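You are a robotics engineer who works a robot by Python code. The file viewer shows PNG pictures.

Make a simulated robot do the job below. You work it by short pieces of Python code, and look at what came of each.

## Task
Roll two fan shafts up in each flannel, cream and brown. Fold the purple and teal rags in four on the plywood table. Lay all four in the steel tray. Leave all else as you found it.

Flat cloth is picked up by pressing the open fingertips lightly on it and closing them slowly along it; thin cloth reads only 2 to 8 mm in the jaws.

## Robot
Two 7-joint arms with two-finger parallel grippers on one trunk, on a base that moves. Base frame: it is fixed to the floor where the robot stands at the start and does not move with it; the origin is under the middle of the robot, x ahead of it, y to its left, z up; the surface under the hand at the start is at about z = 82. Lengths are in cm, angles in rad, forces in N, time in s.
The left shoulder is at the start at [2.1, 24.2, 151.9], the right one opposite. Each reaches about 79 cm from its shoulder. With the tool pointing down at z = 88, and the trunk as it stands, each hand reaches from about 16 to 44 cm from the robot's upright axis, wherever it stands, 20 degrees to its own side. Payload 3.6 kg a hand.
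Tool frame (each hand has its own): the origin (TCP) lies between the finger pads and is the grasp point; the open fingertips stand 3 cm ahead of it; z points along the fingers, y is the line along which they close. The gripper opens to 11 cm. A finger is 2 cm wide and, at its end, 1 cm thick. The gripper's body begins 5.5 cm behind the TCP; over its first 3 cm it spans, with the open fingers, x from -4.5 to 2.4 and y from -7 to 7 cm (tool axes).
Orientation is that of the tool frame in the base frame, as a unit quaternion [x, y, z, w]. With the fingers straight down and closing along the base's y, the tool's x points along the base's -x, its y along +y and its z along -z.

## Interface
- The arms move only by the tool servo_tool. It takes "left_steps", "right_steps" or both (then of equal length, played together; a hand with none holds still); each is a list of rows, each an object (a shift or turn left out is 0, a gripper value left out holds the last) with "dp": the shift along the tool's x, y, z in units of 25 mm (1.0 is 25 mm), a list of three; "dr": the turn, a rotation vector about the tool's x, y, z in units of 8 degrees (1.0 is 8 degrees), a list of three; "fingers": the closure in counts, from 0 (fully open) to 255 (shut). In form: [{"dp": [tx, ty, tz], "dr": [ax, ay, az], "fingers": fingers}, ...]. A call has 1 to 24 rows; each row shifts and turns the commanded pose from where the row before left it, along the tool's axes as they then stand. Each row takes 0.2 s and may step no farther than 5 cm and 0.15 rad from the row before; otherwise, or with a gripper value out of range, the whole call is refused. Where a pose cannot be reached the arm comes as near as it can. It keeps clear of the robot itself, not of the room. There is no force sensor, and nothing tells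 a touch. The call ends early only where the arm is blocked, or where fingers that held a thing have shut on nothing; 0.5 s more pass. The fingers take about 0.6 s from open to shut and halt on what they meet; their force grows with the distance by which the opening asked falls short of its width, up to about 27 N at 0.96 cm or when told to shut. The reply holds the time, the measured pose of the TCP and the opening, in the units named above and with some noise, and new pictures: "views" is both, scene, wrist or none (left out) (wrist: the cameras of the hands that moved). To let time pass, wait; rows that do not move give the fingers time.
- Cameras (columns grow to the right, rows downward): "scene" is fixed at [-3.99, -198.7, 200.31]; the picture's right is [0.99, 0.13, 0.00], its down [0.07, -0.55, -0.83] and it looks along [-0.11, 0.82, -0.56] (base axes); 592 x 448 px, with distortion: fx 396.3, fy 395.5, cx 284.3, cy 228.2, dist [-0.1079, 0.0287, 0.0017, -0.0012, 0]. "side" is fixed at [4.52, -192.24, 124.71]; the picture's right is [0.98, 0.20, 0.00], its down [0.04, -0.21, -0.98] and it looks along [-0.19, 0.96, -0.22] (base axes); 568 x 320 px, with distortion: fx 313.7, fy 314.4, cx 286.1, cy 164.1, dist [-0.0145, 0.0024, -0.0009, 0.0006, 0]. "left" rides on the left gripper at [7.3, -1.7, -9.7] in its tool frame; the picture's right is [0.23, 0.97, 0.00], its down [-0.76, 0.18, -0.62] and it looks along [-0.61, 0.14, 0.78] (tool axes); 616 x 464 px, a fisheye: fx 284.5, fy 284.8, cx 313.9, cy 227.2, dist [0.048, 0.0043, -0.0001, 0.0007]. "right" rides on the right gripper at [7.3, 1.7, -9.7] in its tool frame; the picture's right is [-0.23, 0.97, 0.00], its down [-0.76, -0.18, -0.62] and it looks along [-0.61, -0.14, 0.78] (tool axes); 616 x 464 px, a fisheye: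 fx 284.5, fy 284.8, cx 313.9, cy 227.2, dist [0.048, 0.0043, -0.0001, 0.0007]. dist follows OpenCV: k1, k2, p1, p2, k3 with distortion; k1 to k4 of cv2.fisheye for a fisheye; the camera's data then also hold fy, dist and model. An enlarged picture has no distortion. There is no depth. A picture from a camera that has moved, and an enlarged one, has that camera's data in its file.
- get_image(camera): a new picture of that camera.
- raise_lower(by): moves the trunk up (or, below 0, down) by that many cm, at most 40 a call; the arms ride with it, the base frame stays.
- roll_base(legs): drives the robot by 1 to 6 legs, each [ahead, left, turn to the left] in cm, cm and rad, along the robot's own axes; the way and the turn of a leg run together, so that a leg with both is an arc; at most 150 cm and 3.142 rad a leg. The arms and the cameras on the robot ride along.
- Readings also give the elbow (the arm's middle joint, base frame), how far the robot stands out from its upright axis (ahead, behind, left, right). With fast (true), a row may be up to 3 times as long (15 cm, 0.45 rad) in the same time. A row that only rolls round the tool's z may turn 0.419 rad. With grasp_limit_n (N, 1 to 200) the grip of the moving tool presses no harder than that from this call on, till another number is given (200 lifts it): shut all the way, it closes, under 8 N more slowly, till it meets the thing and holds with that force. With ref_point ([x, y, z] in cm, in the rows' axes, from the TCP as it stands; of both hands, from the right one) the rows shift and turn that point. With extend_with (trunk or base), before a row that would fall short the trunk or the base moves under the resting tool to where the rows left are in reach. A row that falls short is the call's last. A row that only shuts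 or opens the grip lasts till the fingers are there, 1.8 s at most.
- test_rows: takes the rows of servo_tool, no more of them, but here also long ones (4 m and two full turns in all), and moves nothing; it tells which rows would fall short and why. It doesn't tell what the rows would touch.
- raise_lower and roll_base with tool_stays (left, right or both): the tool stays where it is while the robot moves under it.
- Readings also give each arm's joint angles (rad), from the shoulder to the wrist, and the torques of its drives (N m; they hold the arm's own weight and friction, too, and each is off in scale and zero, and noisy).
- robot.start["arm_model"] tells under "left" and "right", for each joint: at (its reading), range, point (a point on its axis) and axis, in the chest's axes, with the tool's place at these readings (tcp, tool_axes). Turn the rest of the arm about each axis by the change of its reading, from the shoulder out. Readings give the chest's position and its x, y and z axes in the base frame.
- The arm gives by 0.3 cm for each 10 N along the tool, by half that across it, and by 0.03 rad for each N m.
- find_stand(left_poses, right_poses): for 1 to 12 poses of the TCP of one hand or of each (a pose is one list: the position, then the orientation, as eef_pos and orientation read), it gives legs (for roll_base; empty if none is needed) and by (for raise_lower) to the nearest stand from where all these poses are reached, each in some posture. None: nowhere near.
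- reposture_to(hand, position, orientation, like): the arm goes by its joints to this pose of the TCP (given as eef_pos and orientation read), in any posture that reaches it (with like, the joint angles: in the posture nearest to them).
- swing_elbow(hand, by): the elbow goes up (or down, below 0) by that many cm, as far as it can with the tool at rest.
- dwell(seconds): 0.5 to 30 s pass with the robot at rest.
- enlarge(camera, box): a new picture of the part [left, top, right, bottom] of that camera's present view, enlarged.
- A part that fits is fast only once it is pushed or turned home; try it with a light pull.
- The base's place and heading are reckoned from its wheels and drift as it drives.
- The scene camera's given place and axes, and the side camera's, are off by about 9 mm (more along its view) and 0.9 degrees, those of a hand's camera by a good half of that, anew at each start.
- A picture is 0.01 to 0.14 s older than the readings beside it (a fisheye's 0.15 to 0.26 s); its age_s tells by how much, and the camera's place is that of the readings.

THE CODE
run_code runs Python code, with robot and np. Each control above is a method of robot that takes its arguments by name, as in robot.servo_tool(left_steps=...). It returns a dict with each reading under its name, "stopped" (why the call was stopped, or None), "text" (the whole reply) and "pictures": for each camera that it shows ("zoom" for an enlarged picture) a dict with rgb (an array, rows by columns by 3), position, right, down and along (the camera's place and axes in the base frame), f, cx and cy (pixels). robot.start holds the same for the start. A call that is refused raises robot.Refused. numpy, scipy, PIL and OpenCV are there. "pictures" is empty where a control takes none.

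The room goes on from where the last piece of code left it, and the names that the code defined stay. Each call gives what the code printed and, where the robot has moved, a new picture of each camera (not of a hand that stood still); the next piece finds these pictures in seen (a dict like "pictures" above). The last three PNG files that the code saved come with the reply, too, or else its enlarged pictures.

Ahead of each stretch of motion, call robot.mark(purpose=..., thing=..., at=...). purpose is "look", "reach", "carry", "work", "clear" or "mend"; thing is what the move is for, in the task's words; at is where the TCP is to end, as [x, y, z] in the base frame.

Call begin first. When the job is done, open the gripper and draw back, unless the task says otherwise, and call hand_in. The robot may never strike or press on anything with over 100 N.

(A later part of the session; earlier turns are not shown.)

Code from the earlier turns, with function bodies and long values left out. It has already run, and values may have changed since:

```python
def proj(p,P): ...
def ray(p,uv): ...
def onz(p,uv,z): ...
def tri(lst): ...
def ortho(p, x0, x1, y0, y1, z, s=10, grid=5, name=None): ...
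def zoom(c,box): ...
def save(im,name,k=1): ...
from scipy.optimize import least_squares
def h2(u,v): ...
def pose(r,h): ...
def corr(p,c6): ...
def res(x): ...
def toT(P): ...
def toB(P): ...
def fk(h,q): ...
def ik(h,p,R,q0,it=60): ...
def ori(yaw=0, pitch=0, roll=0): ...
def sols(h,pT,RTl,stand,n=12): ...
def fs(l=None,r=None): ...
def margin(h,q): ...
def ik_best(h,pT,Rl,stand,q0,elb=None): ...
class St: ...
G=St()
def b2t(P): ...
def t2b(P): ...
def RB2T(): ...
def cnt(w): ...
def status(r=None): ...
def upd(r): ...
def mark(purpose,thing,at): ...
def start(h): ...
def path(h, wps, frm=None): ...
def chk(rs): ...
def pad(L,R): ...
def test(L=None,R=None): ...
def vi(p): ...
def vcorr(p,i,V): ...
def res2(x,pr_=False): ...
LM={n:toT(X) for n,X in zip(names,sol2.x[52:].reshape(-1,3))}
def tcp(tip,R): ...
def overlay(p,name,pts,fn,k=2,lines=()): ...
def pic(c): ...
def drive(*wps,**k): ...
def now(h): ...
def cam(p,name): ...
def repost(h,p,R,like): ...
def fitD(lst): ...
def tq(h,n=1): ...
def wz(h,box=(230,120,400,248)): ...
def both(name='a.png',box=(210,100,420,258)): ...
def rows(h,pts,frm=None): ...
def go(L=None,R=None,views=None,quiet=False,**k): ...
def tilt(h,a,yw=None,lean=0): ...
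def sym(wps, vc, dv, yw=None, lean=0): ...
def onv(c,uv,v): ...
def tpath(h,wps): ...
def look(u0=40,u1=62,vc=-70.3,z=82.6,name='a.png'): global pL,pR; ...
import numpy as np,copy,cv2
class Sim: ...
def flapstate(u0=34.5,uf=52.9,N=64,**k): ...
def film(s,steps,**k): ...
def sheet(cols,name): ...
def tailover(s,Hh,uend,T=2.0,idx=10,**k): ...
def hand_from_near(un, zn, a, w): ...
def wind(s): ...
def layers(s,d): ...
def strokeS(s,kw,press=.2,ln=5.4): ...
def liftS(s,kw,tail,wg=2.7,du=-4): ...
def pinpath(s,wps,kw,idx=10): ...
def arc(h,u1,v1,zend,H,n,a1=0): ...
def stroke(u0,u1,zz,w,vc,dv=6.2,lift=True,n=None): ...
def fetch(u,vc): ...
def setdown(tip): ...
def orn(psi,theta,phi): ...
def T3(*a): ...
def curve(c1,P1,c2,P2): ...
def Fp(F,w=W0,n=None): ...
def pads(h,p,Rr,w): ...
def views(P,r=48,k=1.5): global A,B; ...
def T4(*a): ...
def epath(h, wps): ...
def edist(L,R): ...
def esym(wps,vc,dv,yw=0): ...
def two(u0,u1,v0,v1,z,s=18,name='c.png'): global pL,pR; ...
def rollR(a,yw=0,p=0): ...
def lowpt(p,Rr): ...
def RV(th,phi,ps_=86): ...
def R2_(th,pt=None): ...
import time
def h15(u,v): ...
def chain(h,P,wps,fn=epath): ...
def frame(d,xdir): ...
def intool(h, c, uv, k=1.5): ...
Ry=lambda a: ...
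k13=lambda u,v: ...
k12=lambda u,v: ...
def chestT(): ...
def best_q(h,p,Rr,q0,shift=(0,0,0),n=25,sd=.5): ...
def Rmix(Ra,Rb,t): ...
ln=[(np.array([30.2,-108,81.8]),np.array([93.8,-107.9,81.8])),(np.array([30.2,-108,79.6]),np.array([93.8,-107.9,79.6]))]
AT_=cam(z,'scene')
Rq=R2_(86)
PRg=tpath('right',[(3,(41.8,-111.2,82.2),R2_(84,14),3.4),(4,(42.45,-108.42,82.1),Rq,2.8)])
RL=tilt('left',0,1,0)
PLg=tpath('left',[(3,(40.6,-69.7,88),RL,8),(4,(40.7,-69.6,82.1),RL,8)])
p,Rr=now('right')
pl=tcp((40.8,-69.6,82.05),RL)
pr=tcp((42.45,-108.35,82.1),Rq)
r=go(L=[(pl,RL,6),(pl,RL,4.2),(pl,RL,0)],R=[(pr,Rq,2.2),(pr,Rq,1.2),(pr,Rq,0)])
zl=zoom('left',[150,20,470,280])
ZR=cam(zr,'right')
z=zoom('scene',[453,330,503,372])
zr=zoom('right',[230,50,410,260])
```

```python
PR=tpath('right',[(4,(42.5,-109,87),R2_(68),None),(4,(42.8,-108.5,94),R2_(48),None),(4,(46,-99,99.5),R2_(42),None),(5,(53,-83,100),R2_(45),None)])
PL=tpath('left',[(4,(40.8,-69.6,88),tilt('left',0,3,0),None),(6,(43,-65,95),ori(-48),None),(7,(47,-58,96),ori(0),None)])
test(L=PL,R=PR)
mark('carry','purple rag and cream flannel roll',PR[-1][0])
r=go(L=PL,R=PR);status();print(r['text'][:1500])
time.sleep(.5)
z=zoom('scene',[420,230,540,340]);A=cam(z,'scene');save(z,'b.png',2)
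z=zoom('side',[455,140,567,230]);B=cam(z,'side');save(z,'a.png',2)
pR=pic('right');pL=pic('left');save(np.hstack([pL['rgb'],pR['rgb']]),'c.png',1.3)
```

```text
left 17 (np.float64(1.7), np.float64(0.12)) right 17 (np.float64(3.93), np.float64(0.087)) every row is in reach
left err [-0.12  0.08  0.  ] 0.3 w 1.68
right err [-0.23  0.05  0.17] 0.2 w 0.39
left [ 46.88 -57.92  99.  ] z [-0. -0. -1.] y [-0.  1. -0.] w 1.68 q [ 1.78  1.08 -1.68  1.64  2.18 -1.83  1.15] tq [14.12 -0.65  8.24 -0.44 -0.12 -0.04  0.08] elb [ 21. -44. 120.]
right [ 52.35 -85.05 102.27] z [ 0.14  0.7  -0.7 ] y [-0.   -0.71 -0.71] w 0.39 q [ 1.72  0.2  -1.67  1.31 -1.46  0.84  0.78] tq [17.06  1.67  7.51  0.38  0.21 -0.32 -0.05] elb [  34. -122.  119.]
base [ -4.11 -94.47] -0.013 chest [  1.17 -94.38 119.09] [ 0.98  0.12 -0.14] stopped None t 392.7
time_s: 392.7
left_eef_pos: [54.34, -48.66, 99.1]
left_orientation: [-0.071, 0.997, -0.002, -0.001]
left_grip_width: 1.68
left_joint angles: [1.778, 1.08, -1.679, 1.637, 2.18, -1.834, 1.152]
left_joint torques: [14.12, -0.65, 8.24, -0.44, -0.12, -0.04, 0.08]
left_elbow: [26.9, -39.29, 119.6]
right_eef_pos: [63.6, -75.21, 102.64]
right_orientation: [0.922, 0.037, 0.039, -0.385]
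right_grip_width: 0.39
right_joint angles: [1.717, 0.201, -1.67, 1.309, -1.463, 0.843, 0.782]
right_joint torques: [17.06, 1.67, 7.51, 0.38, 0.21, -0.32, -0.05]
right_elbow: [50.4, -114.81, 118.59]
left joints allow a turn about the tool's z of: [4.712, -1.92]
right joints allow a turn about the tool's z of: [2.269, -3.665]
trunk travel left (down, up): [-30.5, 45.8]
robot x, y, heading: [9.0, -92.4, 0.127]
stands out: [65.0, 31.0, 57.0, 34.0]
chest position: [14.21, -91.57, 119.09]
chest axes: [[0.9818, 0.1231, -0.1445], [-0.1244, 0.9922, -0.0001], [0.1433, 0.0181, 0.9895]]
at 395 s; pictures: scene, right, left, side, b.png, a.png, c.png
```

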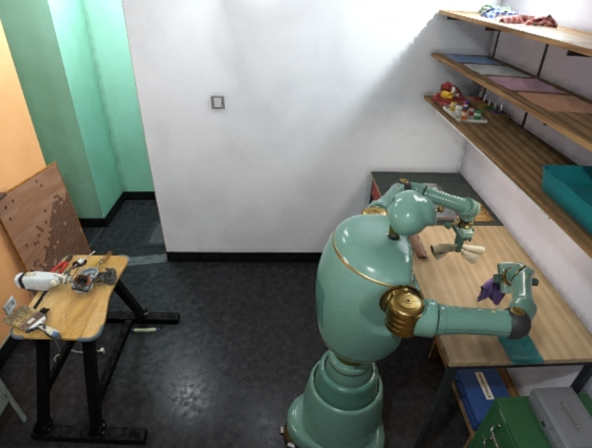

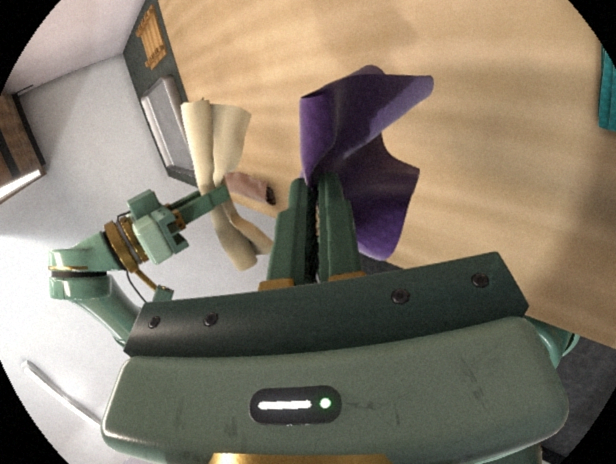

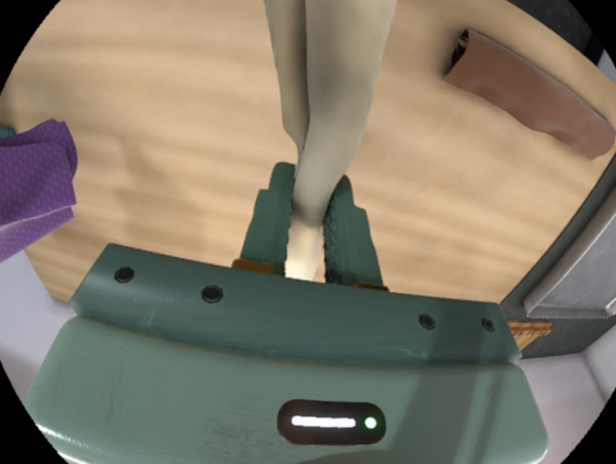

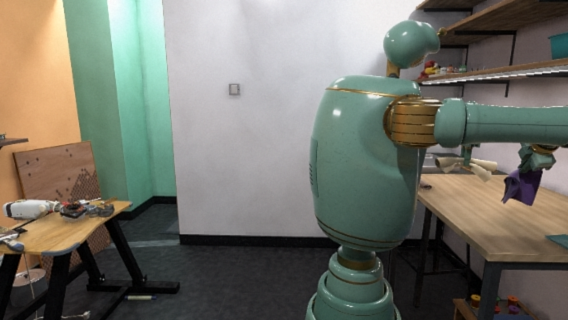

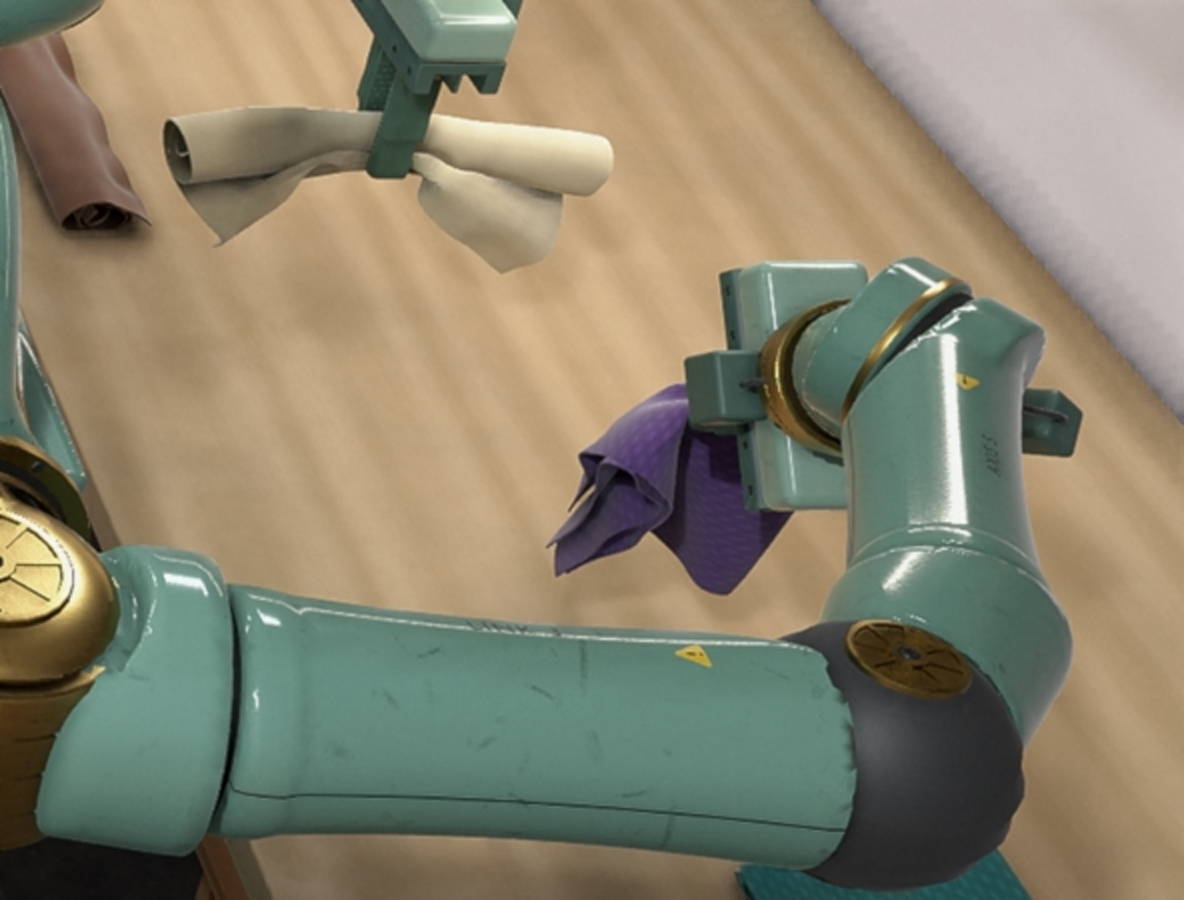

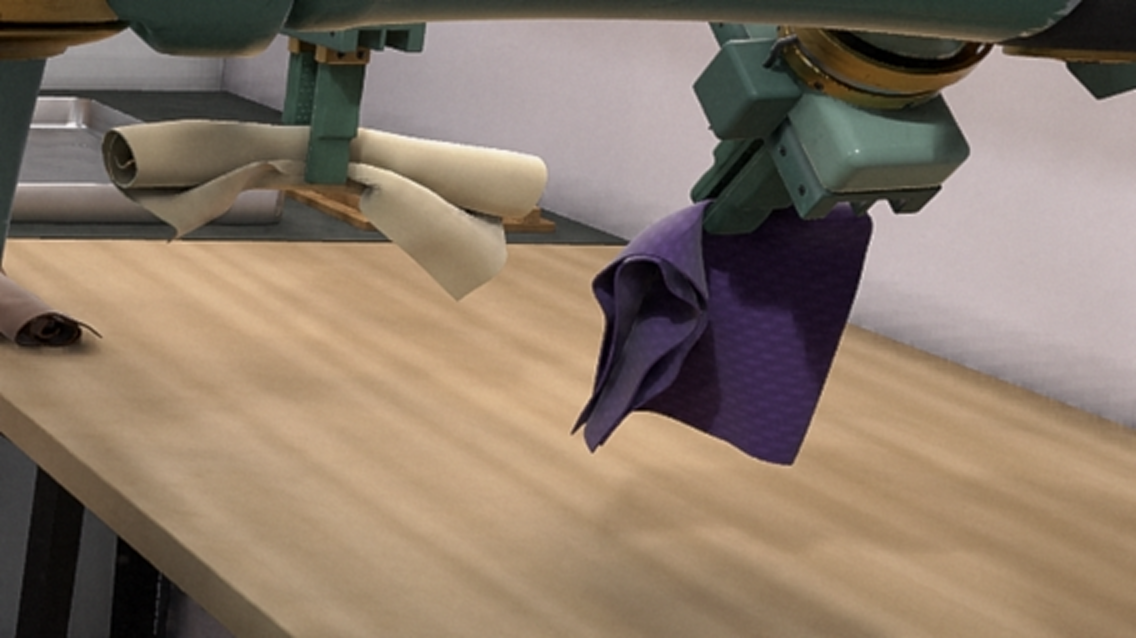

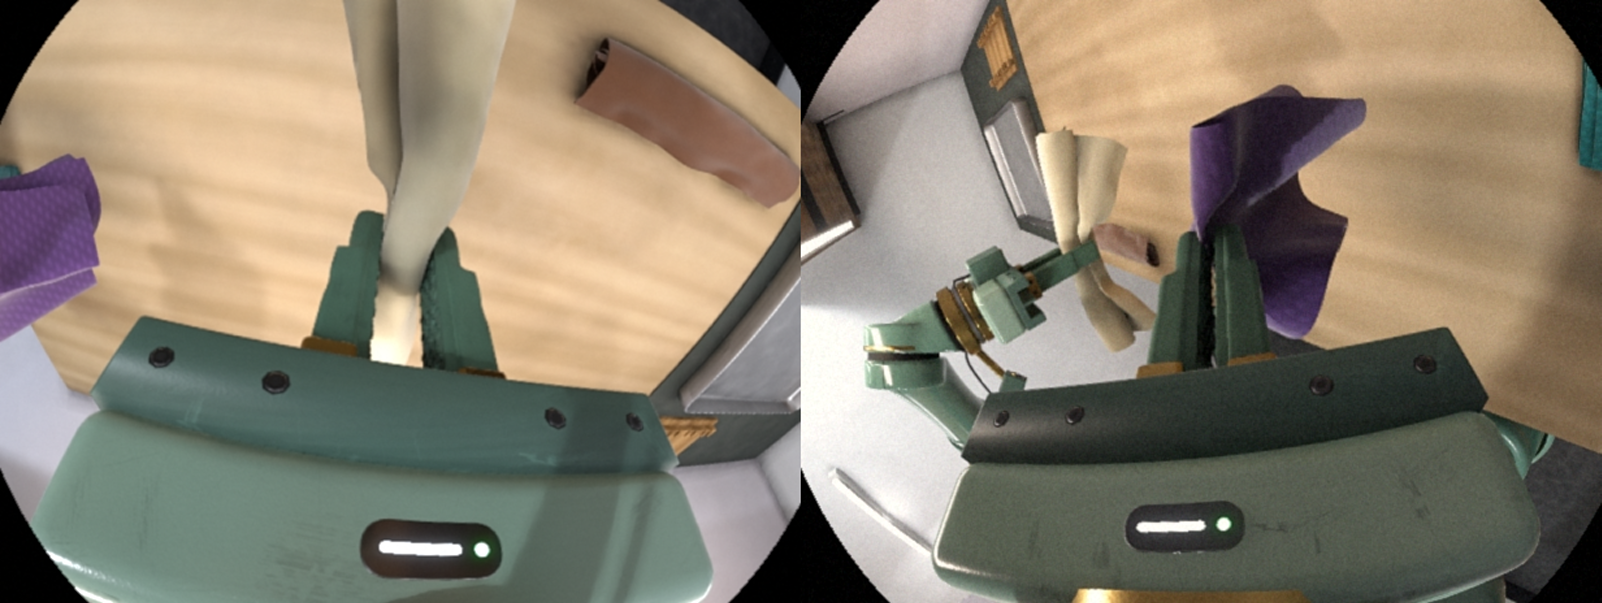

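```python
zr=zoom('right',[270,50,450,280]);ZR=cam(zr,'right');save((np.clip(zr['rgb']/170,0,1)**.7*255).astype(np.uint8),'c.png',1.8)
z=zoom('side',[495,160,555,215]);B=cam(z,'side');save((np.clip(z['rgb']/190,0,1)**.75*255).astype(np.uint8),'a.png',2)
zl=zoom('left',[0,100,130,280]);ZL=cam(zl,'left');save(zl,'b.png',1.6)
```

```text
at 395 s; pictures: c.png, a.png, b.png
```

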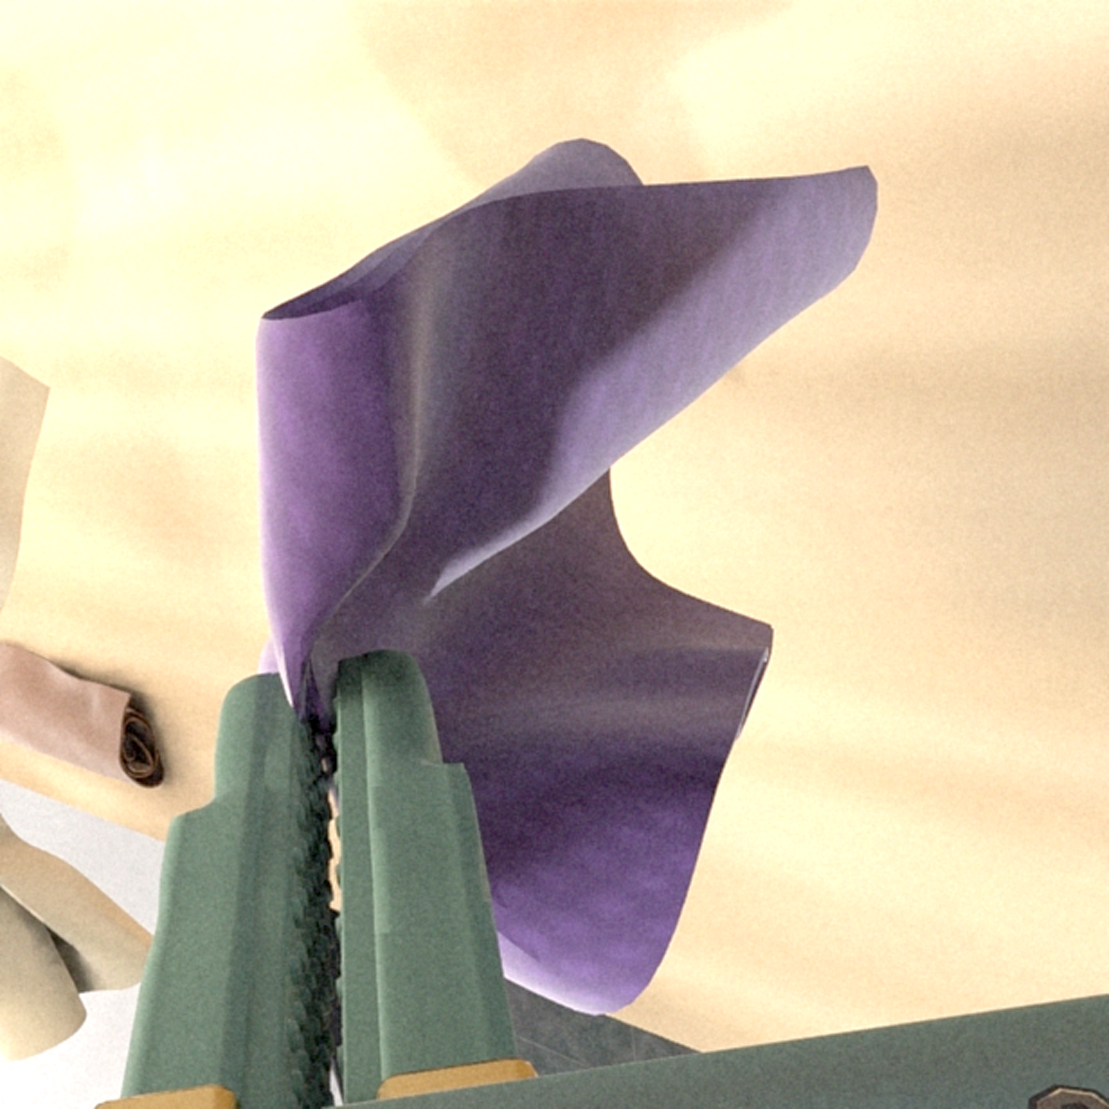

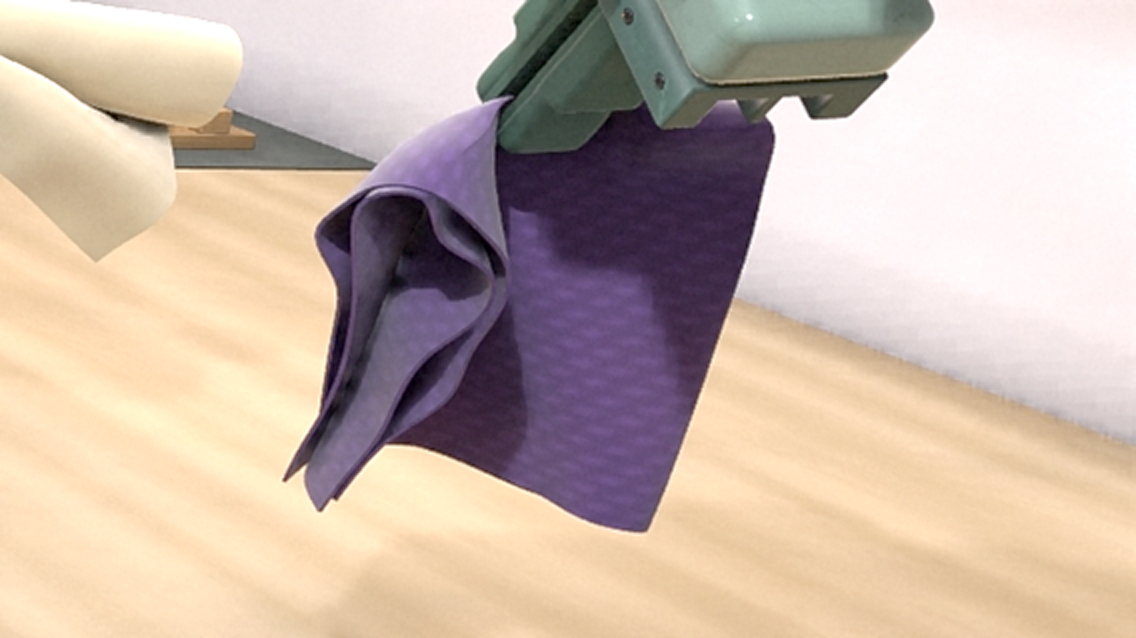

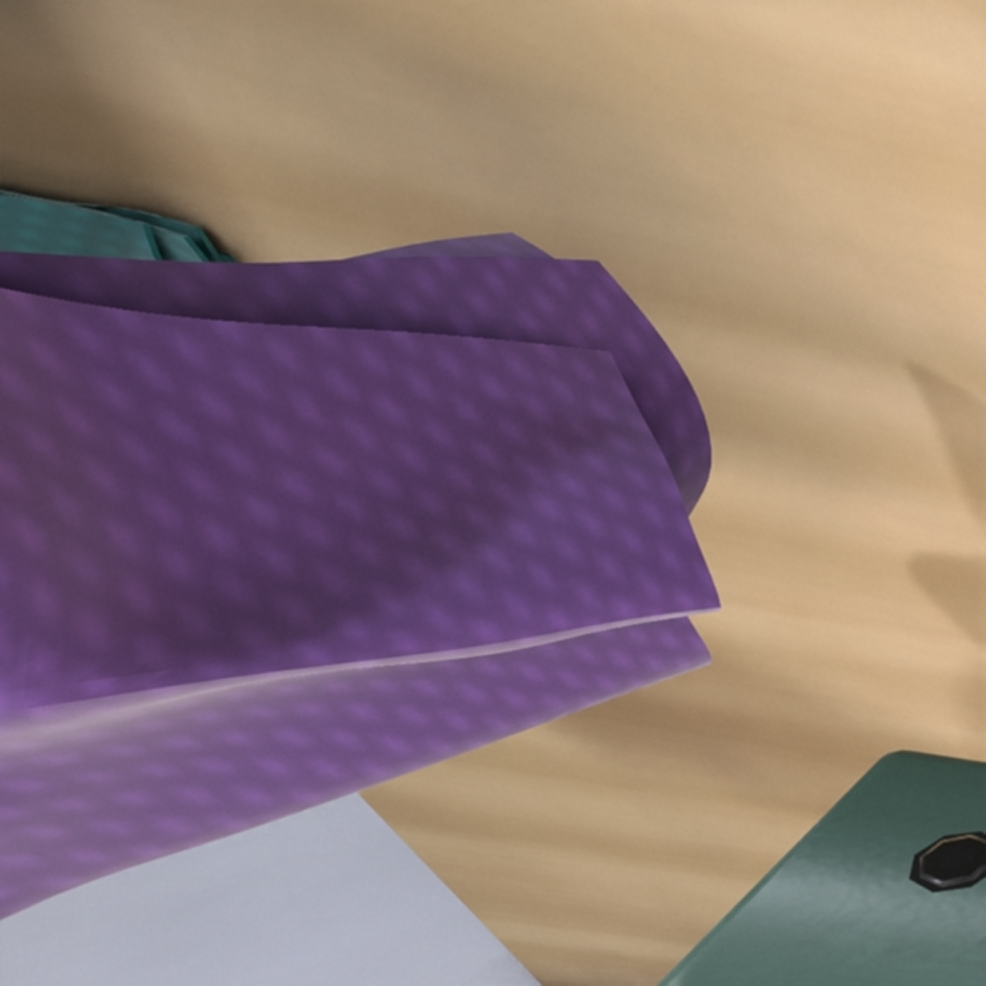

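```python
mark('carry','purple rag and cream flannel roll',(60,-5.5,102))
r=drive((3,-15,-0.012));status()
pR=pic('right');pL=pic('left');save(np.hstack([pL['rgb'],pR['rgb']]),'c.png',1.3)
z=zoom('scene',[375,150,500,245]);A=cam(z,'scene');save(z,'b.png',2)
z=zoom('side',[400,115,510,190]);B=cam(z,'side');save(z,'a.png',2)
```

```text
left [54.34 19.25 99.04] z [ 0.  0. -1.] y [0.01 1.   0.  ] w 1.68 q [ 1.78  1.08 -1.68  1.64  2.18 -1.84  1.15] tq [13.92 -1.83  7.94 -0.63 -0.15 -0.05  0.06] elb [ 29.  33. 120.]
right [ 59.75  -7.84 102.25] z [ 0.14  0.7  -0.7 ] y [-0.   -0.71 -0.71] w 0.39 q [ 1.72  0.2  -1.67  1.31 -1.46  0.84  0.78] tq [17.21  1.52  7.56  0.52  0.18 -0.44 -0.01] elb [ 41. -45. 119.]
base [  3.15 -16.75] -0.018 chest [  8.47 -16.96 119.09] [ 0.98  0.12 -0.14] stopped None t 401.9
at 404 s; pictures: scene, right, left, side, c.png, b.png, a.png
```

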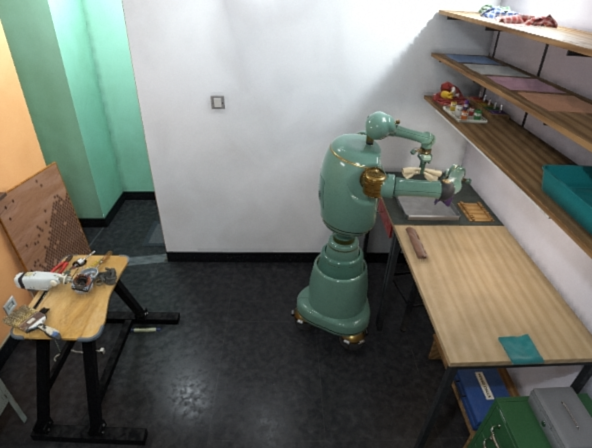

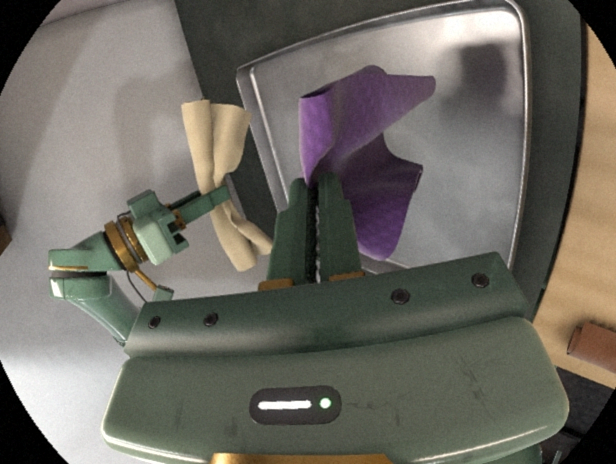

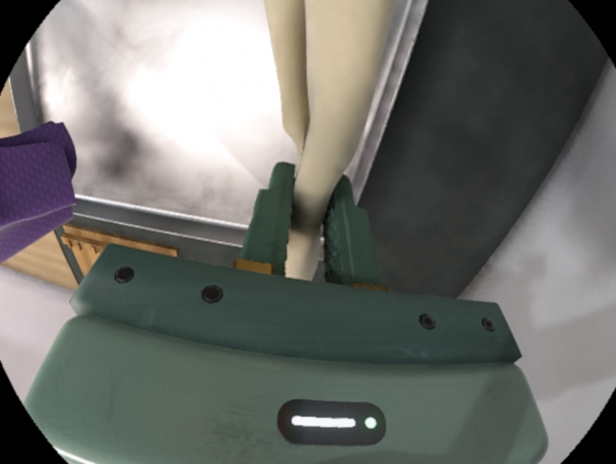

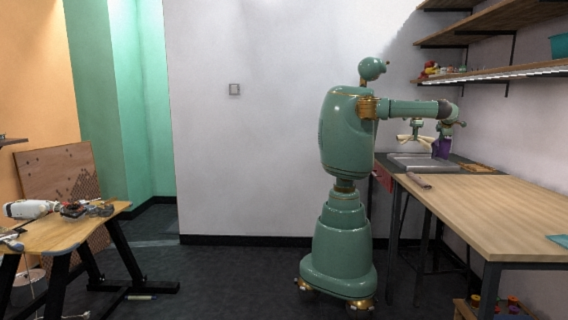

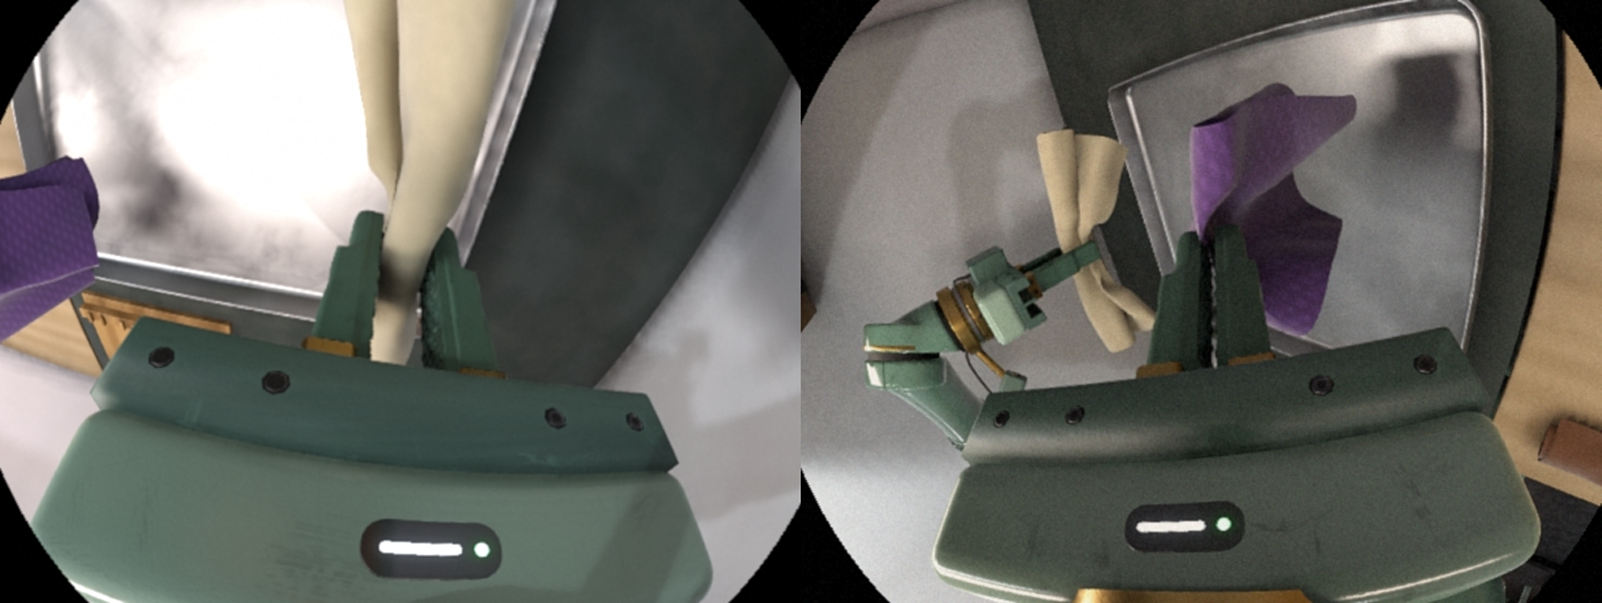

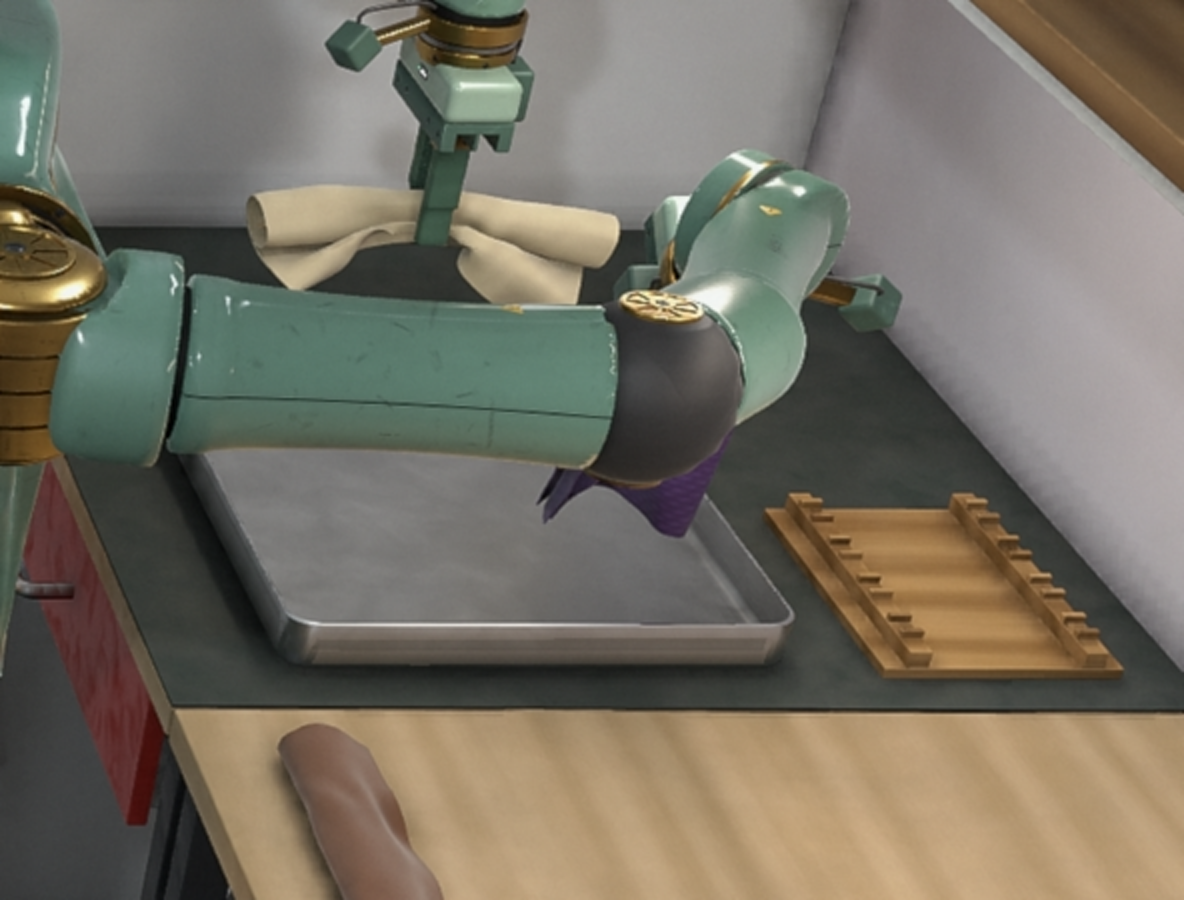

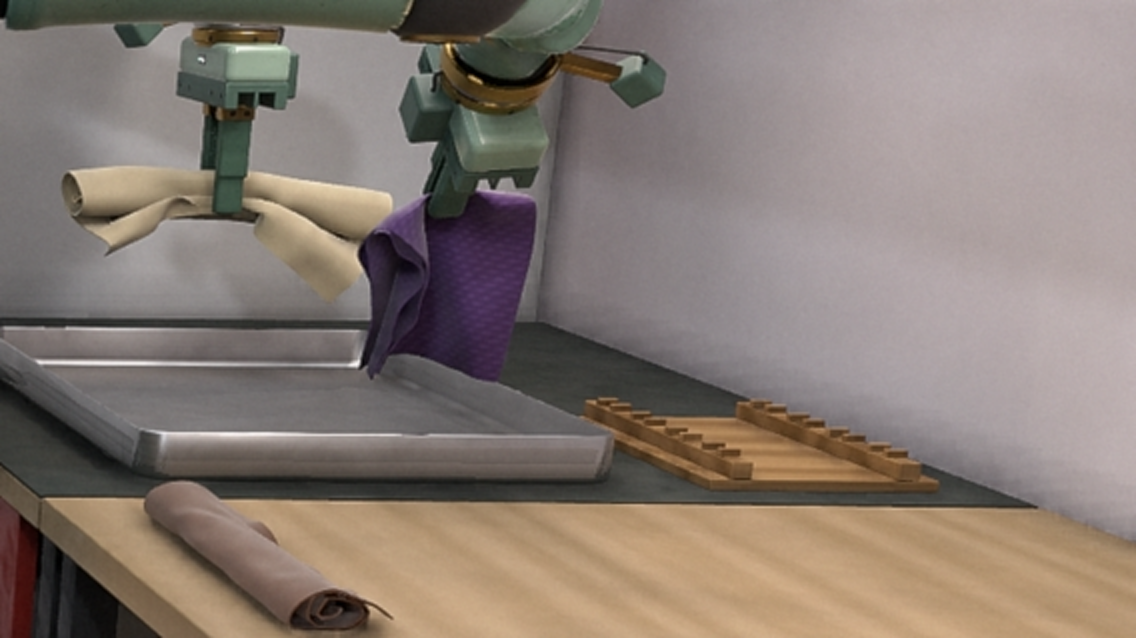

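```python
print('rack',T3((A,(884,672)),(B,(709,483))),T3((A,(765,509)),(B,(582,416))))
print('rim');curve(A,[(400,623),(550,625),(700,626)],B,[(150,431),(605,436)])
zr_=85.0
for nm,c,pts in[('right',A,[(320,622),(760,627)]),('near',A,[(283,605),(203,460)]),('far',A,[(790,606),(710,497)]),('left',AT_,[(130,276),(540,278)]),('far2',AT_,[(575,292),(775,565)]),('near2',AT_,[(106,292),(130,340)])]:
    print(nm,[np.round(onz(c,h2(*q),zr_),2).tolist() for q in pts])
print('tips',T3((A,(432,244)),(B,(228,212))),now('left')[0]+now('left')[1].apply([0,-1.84,3]))
save(pR,'a.png',2);save(pL,'b.png',2)
```

```text
rack (array([ 75.06, -12.44,  82.32]), [0.01, 0.01]) (array([75.36,  6.96, 82.73]), [0.54, 0.54])
rim
(400, 623) [ 44.62 -11.4   85.26] [0.0, 0.0]
(550, 625) [ 53.78 -11.72  85.33] [0.03, 0.03]
(700, 626) [ 63.04 -11.9   85.36] [0.02, 0.02]
right [[[39.84, -10.85, 85.0]], [[67.04, -11.44, 85.0]]]
near [[[38.06, -8.82, 85.0]], [[37.53, 9.82, 85.0]]]
far [[[69.85, -8.95, 85.0]], [[69.79, 4.82, 85.0]]]
left [[[39.75, 28.88, 85.0]], [[67.82, 28.58, 85.0]]]
far2 [[[69.52, 26.5, 85.0]], [[69.67, -9.08, 85.0]]]
near2 [[[37.56, 26.5, 85.0]], [[37.58, 19.57, 85.0]]]
tips (array([53.78, 20.28, 95.92]), [0.08, 0.08]) [54.33 17.41 96.04]
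at 404 s; pictures: a.png, b.png
```

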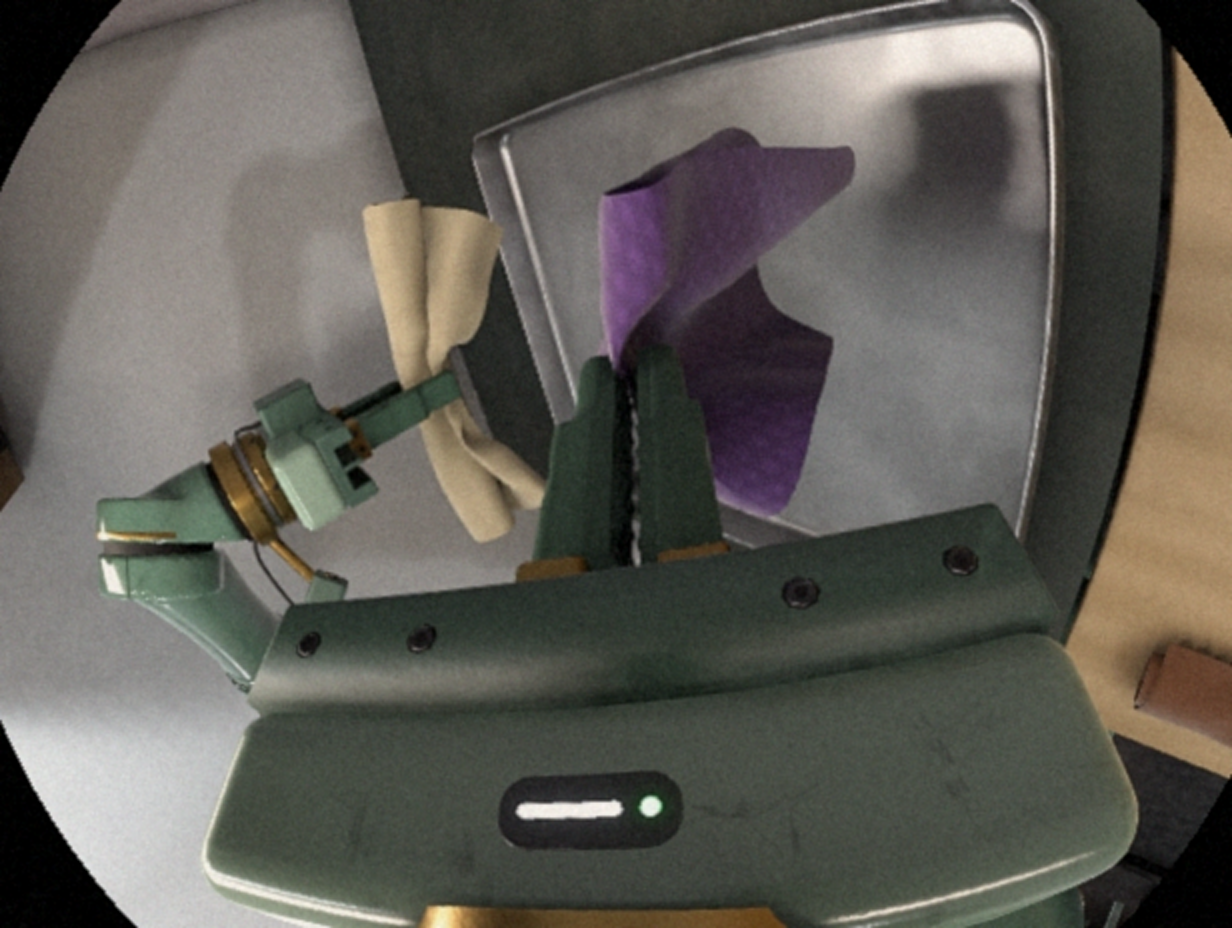

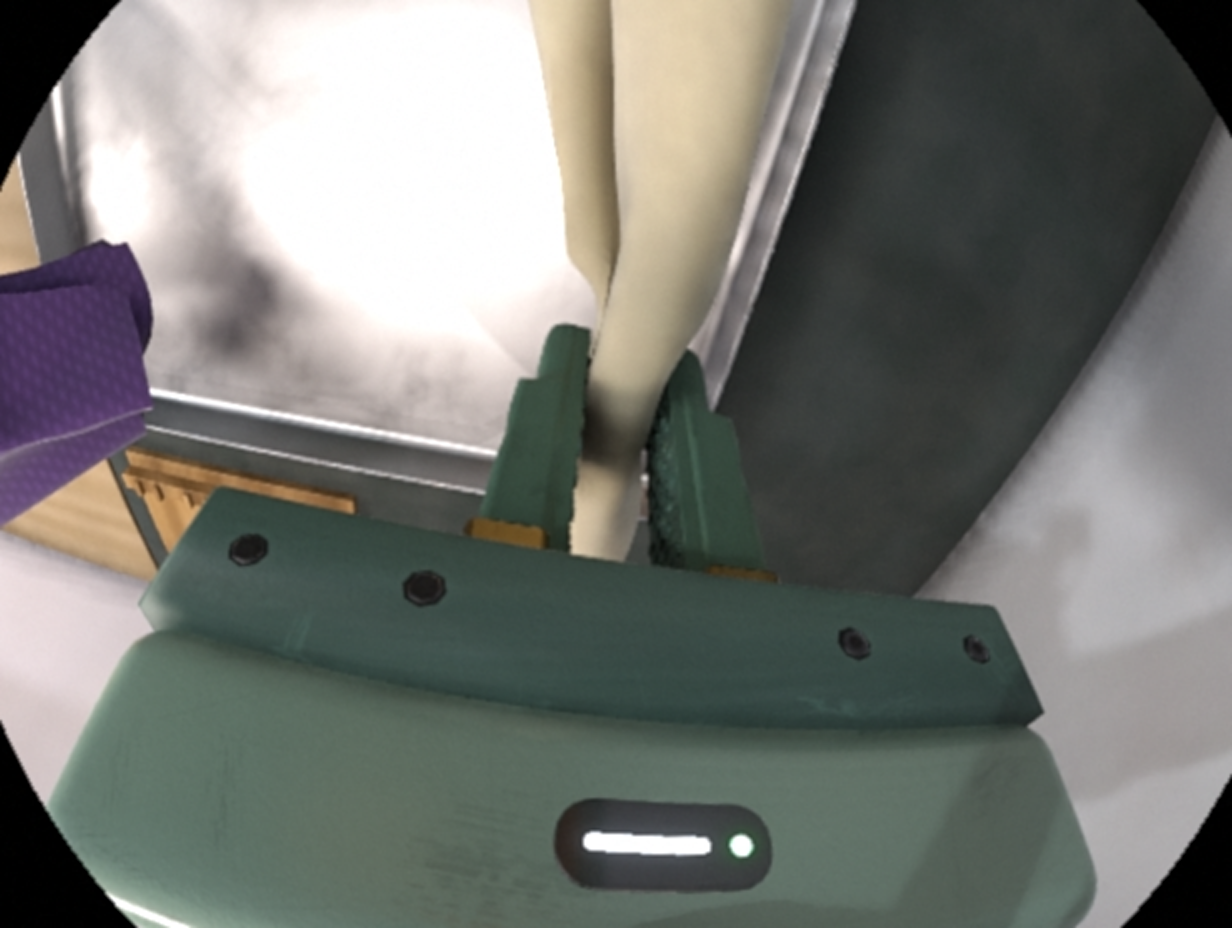

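```python
zr_=85.3
RIM={}
for nm,c,pts in[('right',A,[(320,622),(760,627)]),('near',A,[(283,605),(203,460)]),('far',A,[(790,606),(710,497)]),('left',AT_,[(130,276),(540,278)]),('far2',AT_,[(575,292),(775,565)]),('near2',AT_,[(106,292),(130,340)])]:
    RIM[nm]=np.array([onz(c,h2(*q),zr_)[0] for q in pts]);print(nm,np.round(RIM[nm],2).tolist())
rk2=onz(A,h2(765,509),82.55)[0];rk1=onz(A,h2(884,672),82.55)[0];print(rk1,rk2)
D0=G.D.copy()
def resid(x):
    G.D=x;cl=cam(pL,'left');cr=cam(pR,'right');r=[]
    r+=list(onz(cl,h2(127,449),82.55)[0][:2]-LM['rk1'][:2])+list(onz(cl,h2(355,497),82.55)[0][:2]-rk2[:2])
    for uv in[(1171,60),(1160,300),(1120,480),(1075,620)]:
        P=onz(cr,h2(*uv),81.8)[0];r.append(P[1]-np.interp(P[0],[30,94],[-15.94,-16.58]))
    for uv in[(1120,736),(1225,775)]: r.append(onz(cr,h2(*uv),81.8)[0][0]-30.07)
    return np.r_[r,(x[2]-D0[2])/.02]
s=least_squares(resid,D0,x_scale=[1,1,.01],loss='soft_l1',f_scale=.3);G.D=s.x.copy();G.cmd={};print(D0,G.D,np.round(resid(s.x),2))
cL=cam(pL,'left');cR=cam(pR,'right')
print('R right rim',[np.round(onz(cR,h2(*q),zr_)[0],1).tolist() for q in[(1053,100),(1055,300),(1020,530)]],'far',[np.round(onz(cR,h2(*q),zr_)[0],1).tolist() for q in[(520,114),(700,50),(900,4)]],'left',[np.round(onz(cR,h2(*q),zr_)[0],1).tolist() for q in[(476,160),(550,410)]])
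print('L far rim',[np.round(onz(cL,h2(*q),zr_)[0],1).tolist() for q in[(150,428),(480,492)]],'left',[np.round(onz(cL,h2(*q),zr_)[0],1).tolist() for q in[(853,10),(720,400)]])
status()
```

```text
right [[39.65, -11.34, 85.3], [66.78, -11.93, 85.3]]
near [[37.88, -9.31, 85.3], [37.35, 9.28, 85.3]]
far [[69.59, -9.44, 85.3], [69.53, 4.29, 85.3]]
left [[39.57, 28.29, 85.3], [67.56, 28.0, 85.3]]
far2 [[69.26, 25.92, 85.3], [69.41, -9.57, 85.3]]
near2 [[37.38, 25.91, 85.3], [37.4, 19.0, 85.3]]
[ 74.85 -12.8   82.55] [75.03  7.49 82.55]
[-0.15 -1.7   0.  ] [-1.    0.54 -0.  ] [-0.03 -0.22 -0.49 -0.06  0.1   0.03  0.13  0.    0.07  0.3  -0.11]
R right rim [[65.5, -11.9, 85.3], [58.0, -12.0, 85.3], [46.6, -11.9, 85.3]] far [[69.8, 19.9, 85.3], [69.7, 3.7, 85.3], [69.6, -6.5, 85.3]] left [[67.9, 27.7, 85.3], [44.7, 28.1, 85.3]]
L far rim [[69.4, -6.0, 85.3], [69.2, 16.6, 85.3]] left [[42.0, 27.7, 85.3], [60.3, 27.8, 85.3]]
left [53.61 21.49 99.04] z [ 0.  0. -1.] y [0.01 1.   0.  ] w 1.68 q [ 1.78  1.08 -1.68  1.64  2.18 -1.84  1.15] tq [13.92 -1.83  7.94 -0.63 -0.15 -0.05  0.06] elb [ 28.  35. 120.]
right [ 58.96  -5.62 102.25] z [ 0.15  0.7  -0.7 ] y [-0.01 -0.71 -0.71] w 0.39 q [ 1.72  0.2  -1.67  1.31 -1.46  0.84  0.78] tq [17.21  1.52  7.56  0.52  0.18 -0.44 -0.01] elb [ 40. -43. 119.]
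base [  2.34 -14.4 ] -0.02 chest [  7.66 -14.63 119.09] [ 0.98  0.12 -0.14] stopped None t 401.9
at 404 s; pictures: none, as the robot has not moved
```

```python
p,Rr=now('right');tp=p+Rr.apply([0,0,3]);print('tip',tp)
for nm,a in[('near-bottom',[(cR,(832,340)),(B,(372,378))]),('far-bottom',[(cR,(853,150)),(B,(498,381))]),('closed corner',[(cR,(605,195)),(B,(533,196))]),('near crease',[(cR,(775,513)),(B,(427,270))]),('apex',[(cR,(757,265)),(B,(400,355))]),('top far-bottom',[(cR,(735,128)),(cL,(150,436))])]:
    P,e=T3(*a);print(nm,np.round(P-tp,1),e)
p,Rr=now('left');tl=p+Rr.apply([0,0,3]);print('left tip',tl)
for nm,a in[('far hem',[(cR,(502,232)),(B,(330,301))]),('near hem',[(cR,(545,500)),(B,(106,254))]),('far end',[(cR,(390,203)),(B,(390,212))]),('near end',[(cR,(488,538)),(B,(72,193))])]:
    P,e=T3(*a);print(nm,np.round(P-tl,1),e)
z=zoom('side',[392,128,442,158]);save(z,'a.png',2)
zr=zoom('right',[170,85,290,280]);save(zr,'b.png',2)
```

```text
tip [ 59.39  -3.52 100.15]
near-bottom [ -3.4   0.6 -12.6] [0.24, 0.24]
far-bottom [  4.7  -1.1 -12.5] [0.04, 0.04]
closed corner [ 5.3 -1.7  0.6] [0.11, 0.11]
near crease [-3.4 -4.  -2.9] [1.72, 1.72]
apex [ -0.    3.8 -11.7] [0.02, 0.02]
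top far-bottom [  6.    2.5 -10.2] [0.07, 0.07]
left tip [53.61 21.49 96.04]
far hem [ 8.6 -1.1 -7.1] [0.05, 0.05]
near hem [-10.   -3.7  -2.7] [0.41, 0.41]
far end [12.8 -0.6 -0.1] [0.03, 0.03]
near end [-12.   -0.8   1.6] [0.37, 0.37]
at 404 s; pictures: a.png, b.png
```

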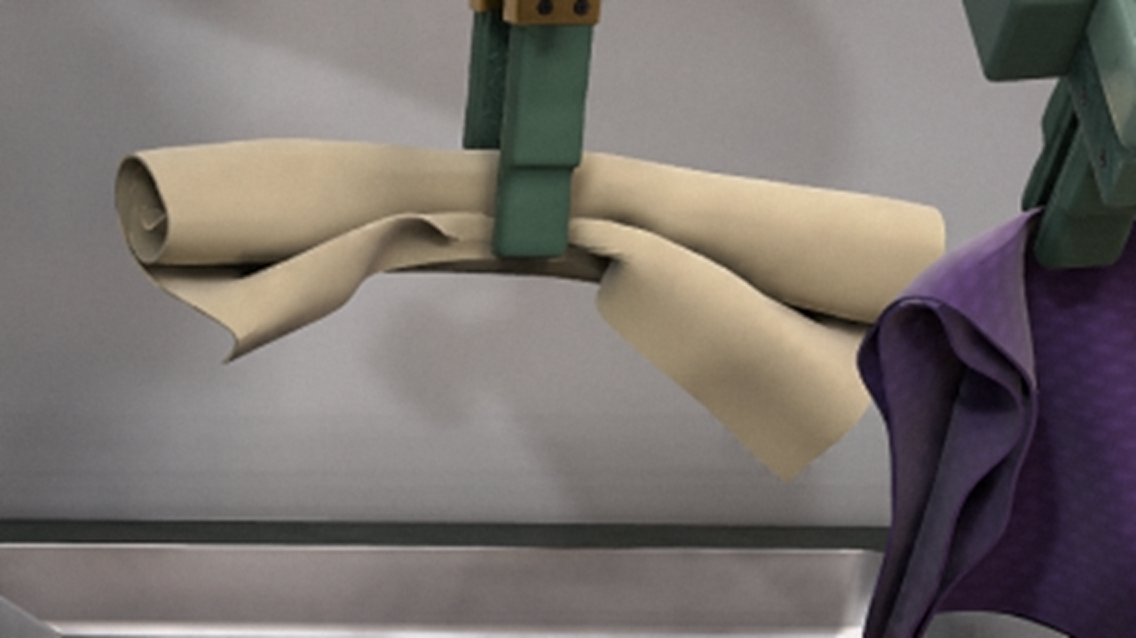

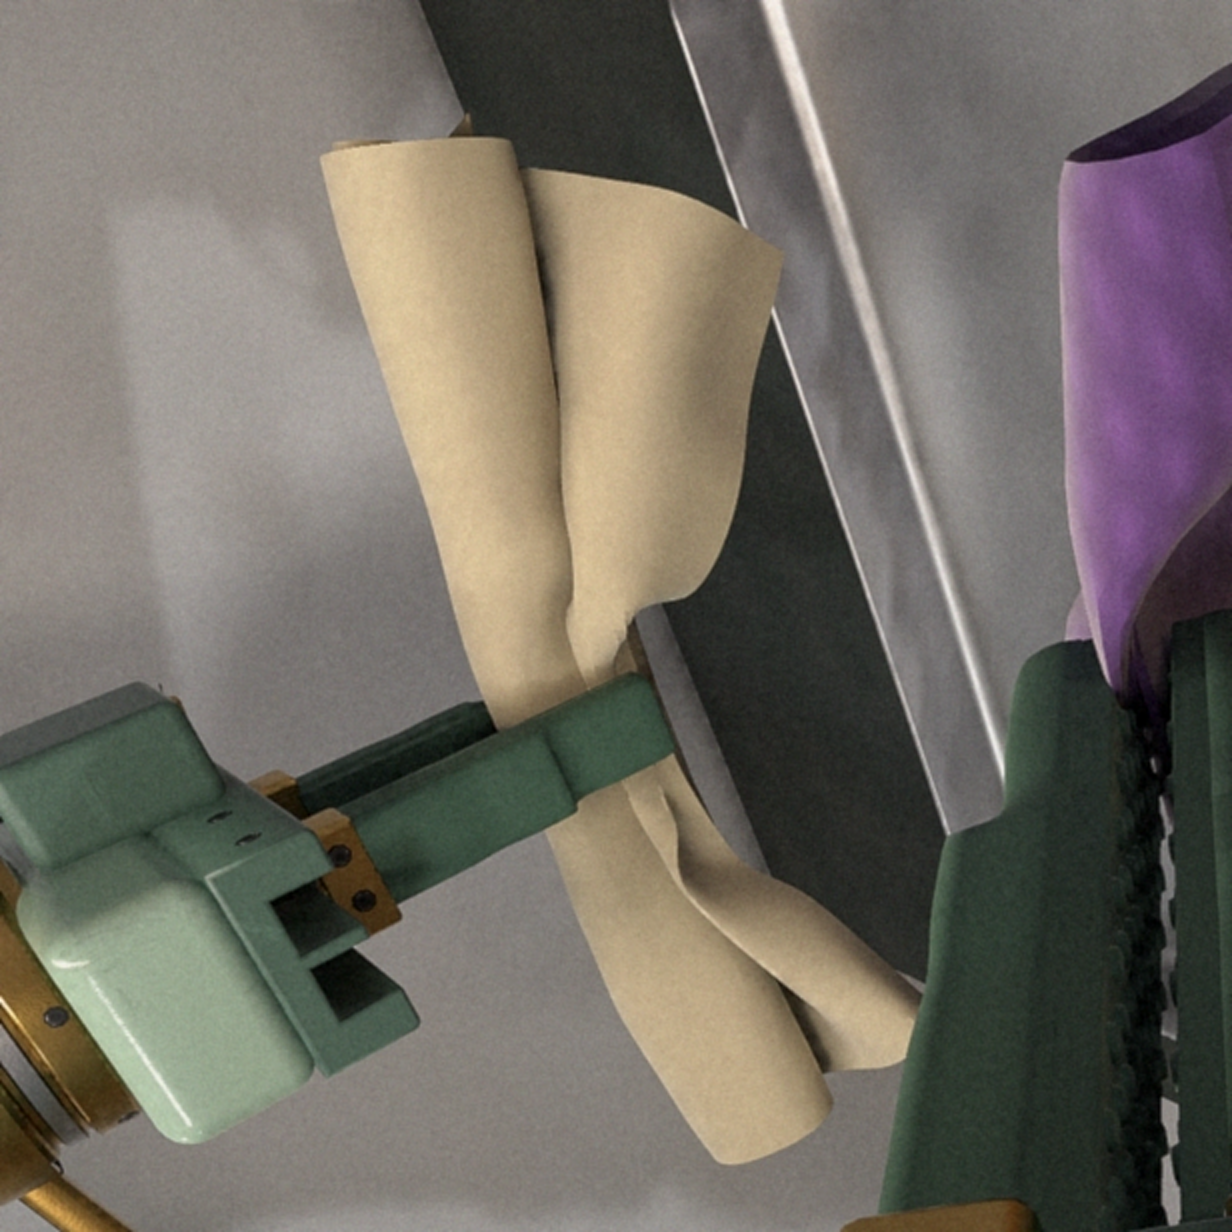

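```python
P=tpath('right',[(5,(60.7,8.5,99),R2_(47),None),(2,(60.7,11,96),R2_(50),None),(2,(60.7,7.5,94.4),R2_(52),None),(3,(60.7,2.5,92),R2_(54),None),(3,(60.7,-2,88.5),R2_(54),None)])
test(R=P)
tx=robot.test_rows(right_steps=rows('right',P))['text']
if 'every row' in tx:
    mark('carry','purple rag',tcp((60.7,-6.5,83.8),R2_(45)))
    r=go(R=P);status()
    pR=pic('right');pL=pic('left');save(np.hstack([pL['rgb'],pR['rgb']]),'c.png',1.3)
    z=zoom('scene',[415,185,470,225]);A=cam(z,'scene');save(z,'b.png',1.5)
    z=zoom('side',[415,140,470,175]);B=cam(z,'side');save(z,'a.png',2)
```

```text
right 15 (np.float64(3.08), np.float64(0.026)) every row is in reach
right err [ 0.06  0.04 -0.03] 0.2 w 0.39
left [53.6  21.54 99.02] z [ 0.  0. -1.] y [0.01 1.   0.  ] w 1.68 q [ 1.78  1.08 -1.68  1.64  2.18 -1.84  1.15] tq [13.62 -1.78  8.13 -0.79 -0.04  0.06  0.03] elb [ 28.  35. 120.]
right [60.34 -4.36 90.22] z [ 0.14  0.8  -0.58] y [ 0.   -0.59 -0.81] w 0.39 q [ 1.36  0.12 -1.54  1.04 -1.35  0.71  0.38] tq [17.98 -0.58  5.87  2.28  0.23 -0.29  0.03] elb [ 38. -40. 108.]
base [  2.33 -14.42] -0.02 chest [  7.66 -14.58 119.09] [ 0.98  0.12 -0.14] stopped None t 407.3
at 407 s; pictures: scene, right, side, c.png, b.png, a.png
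```

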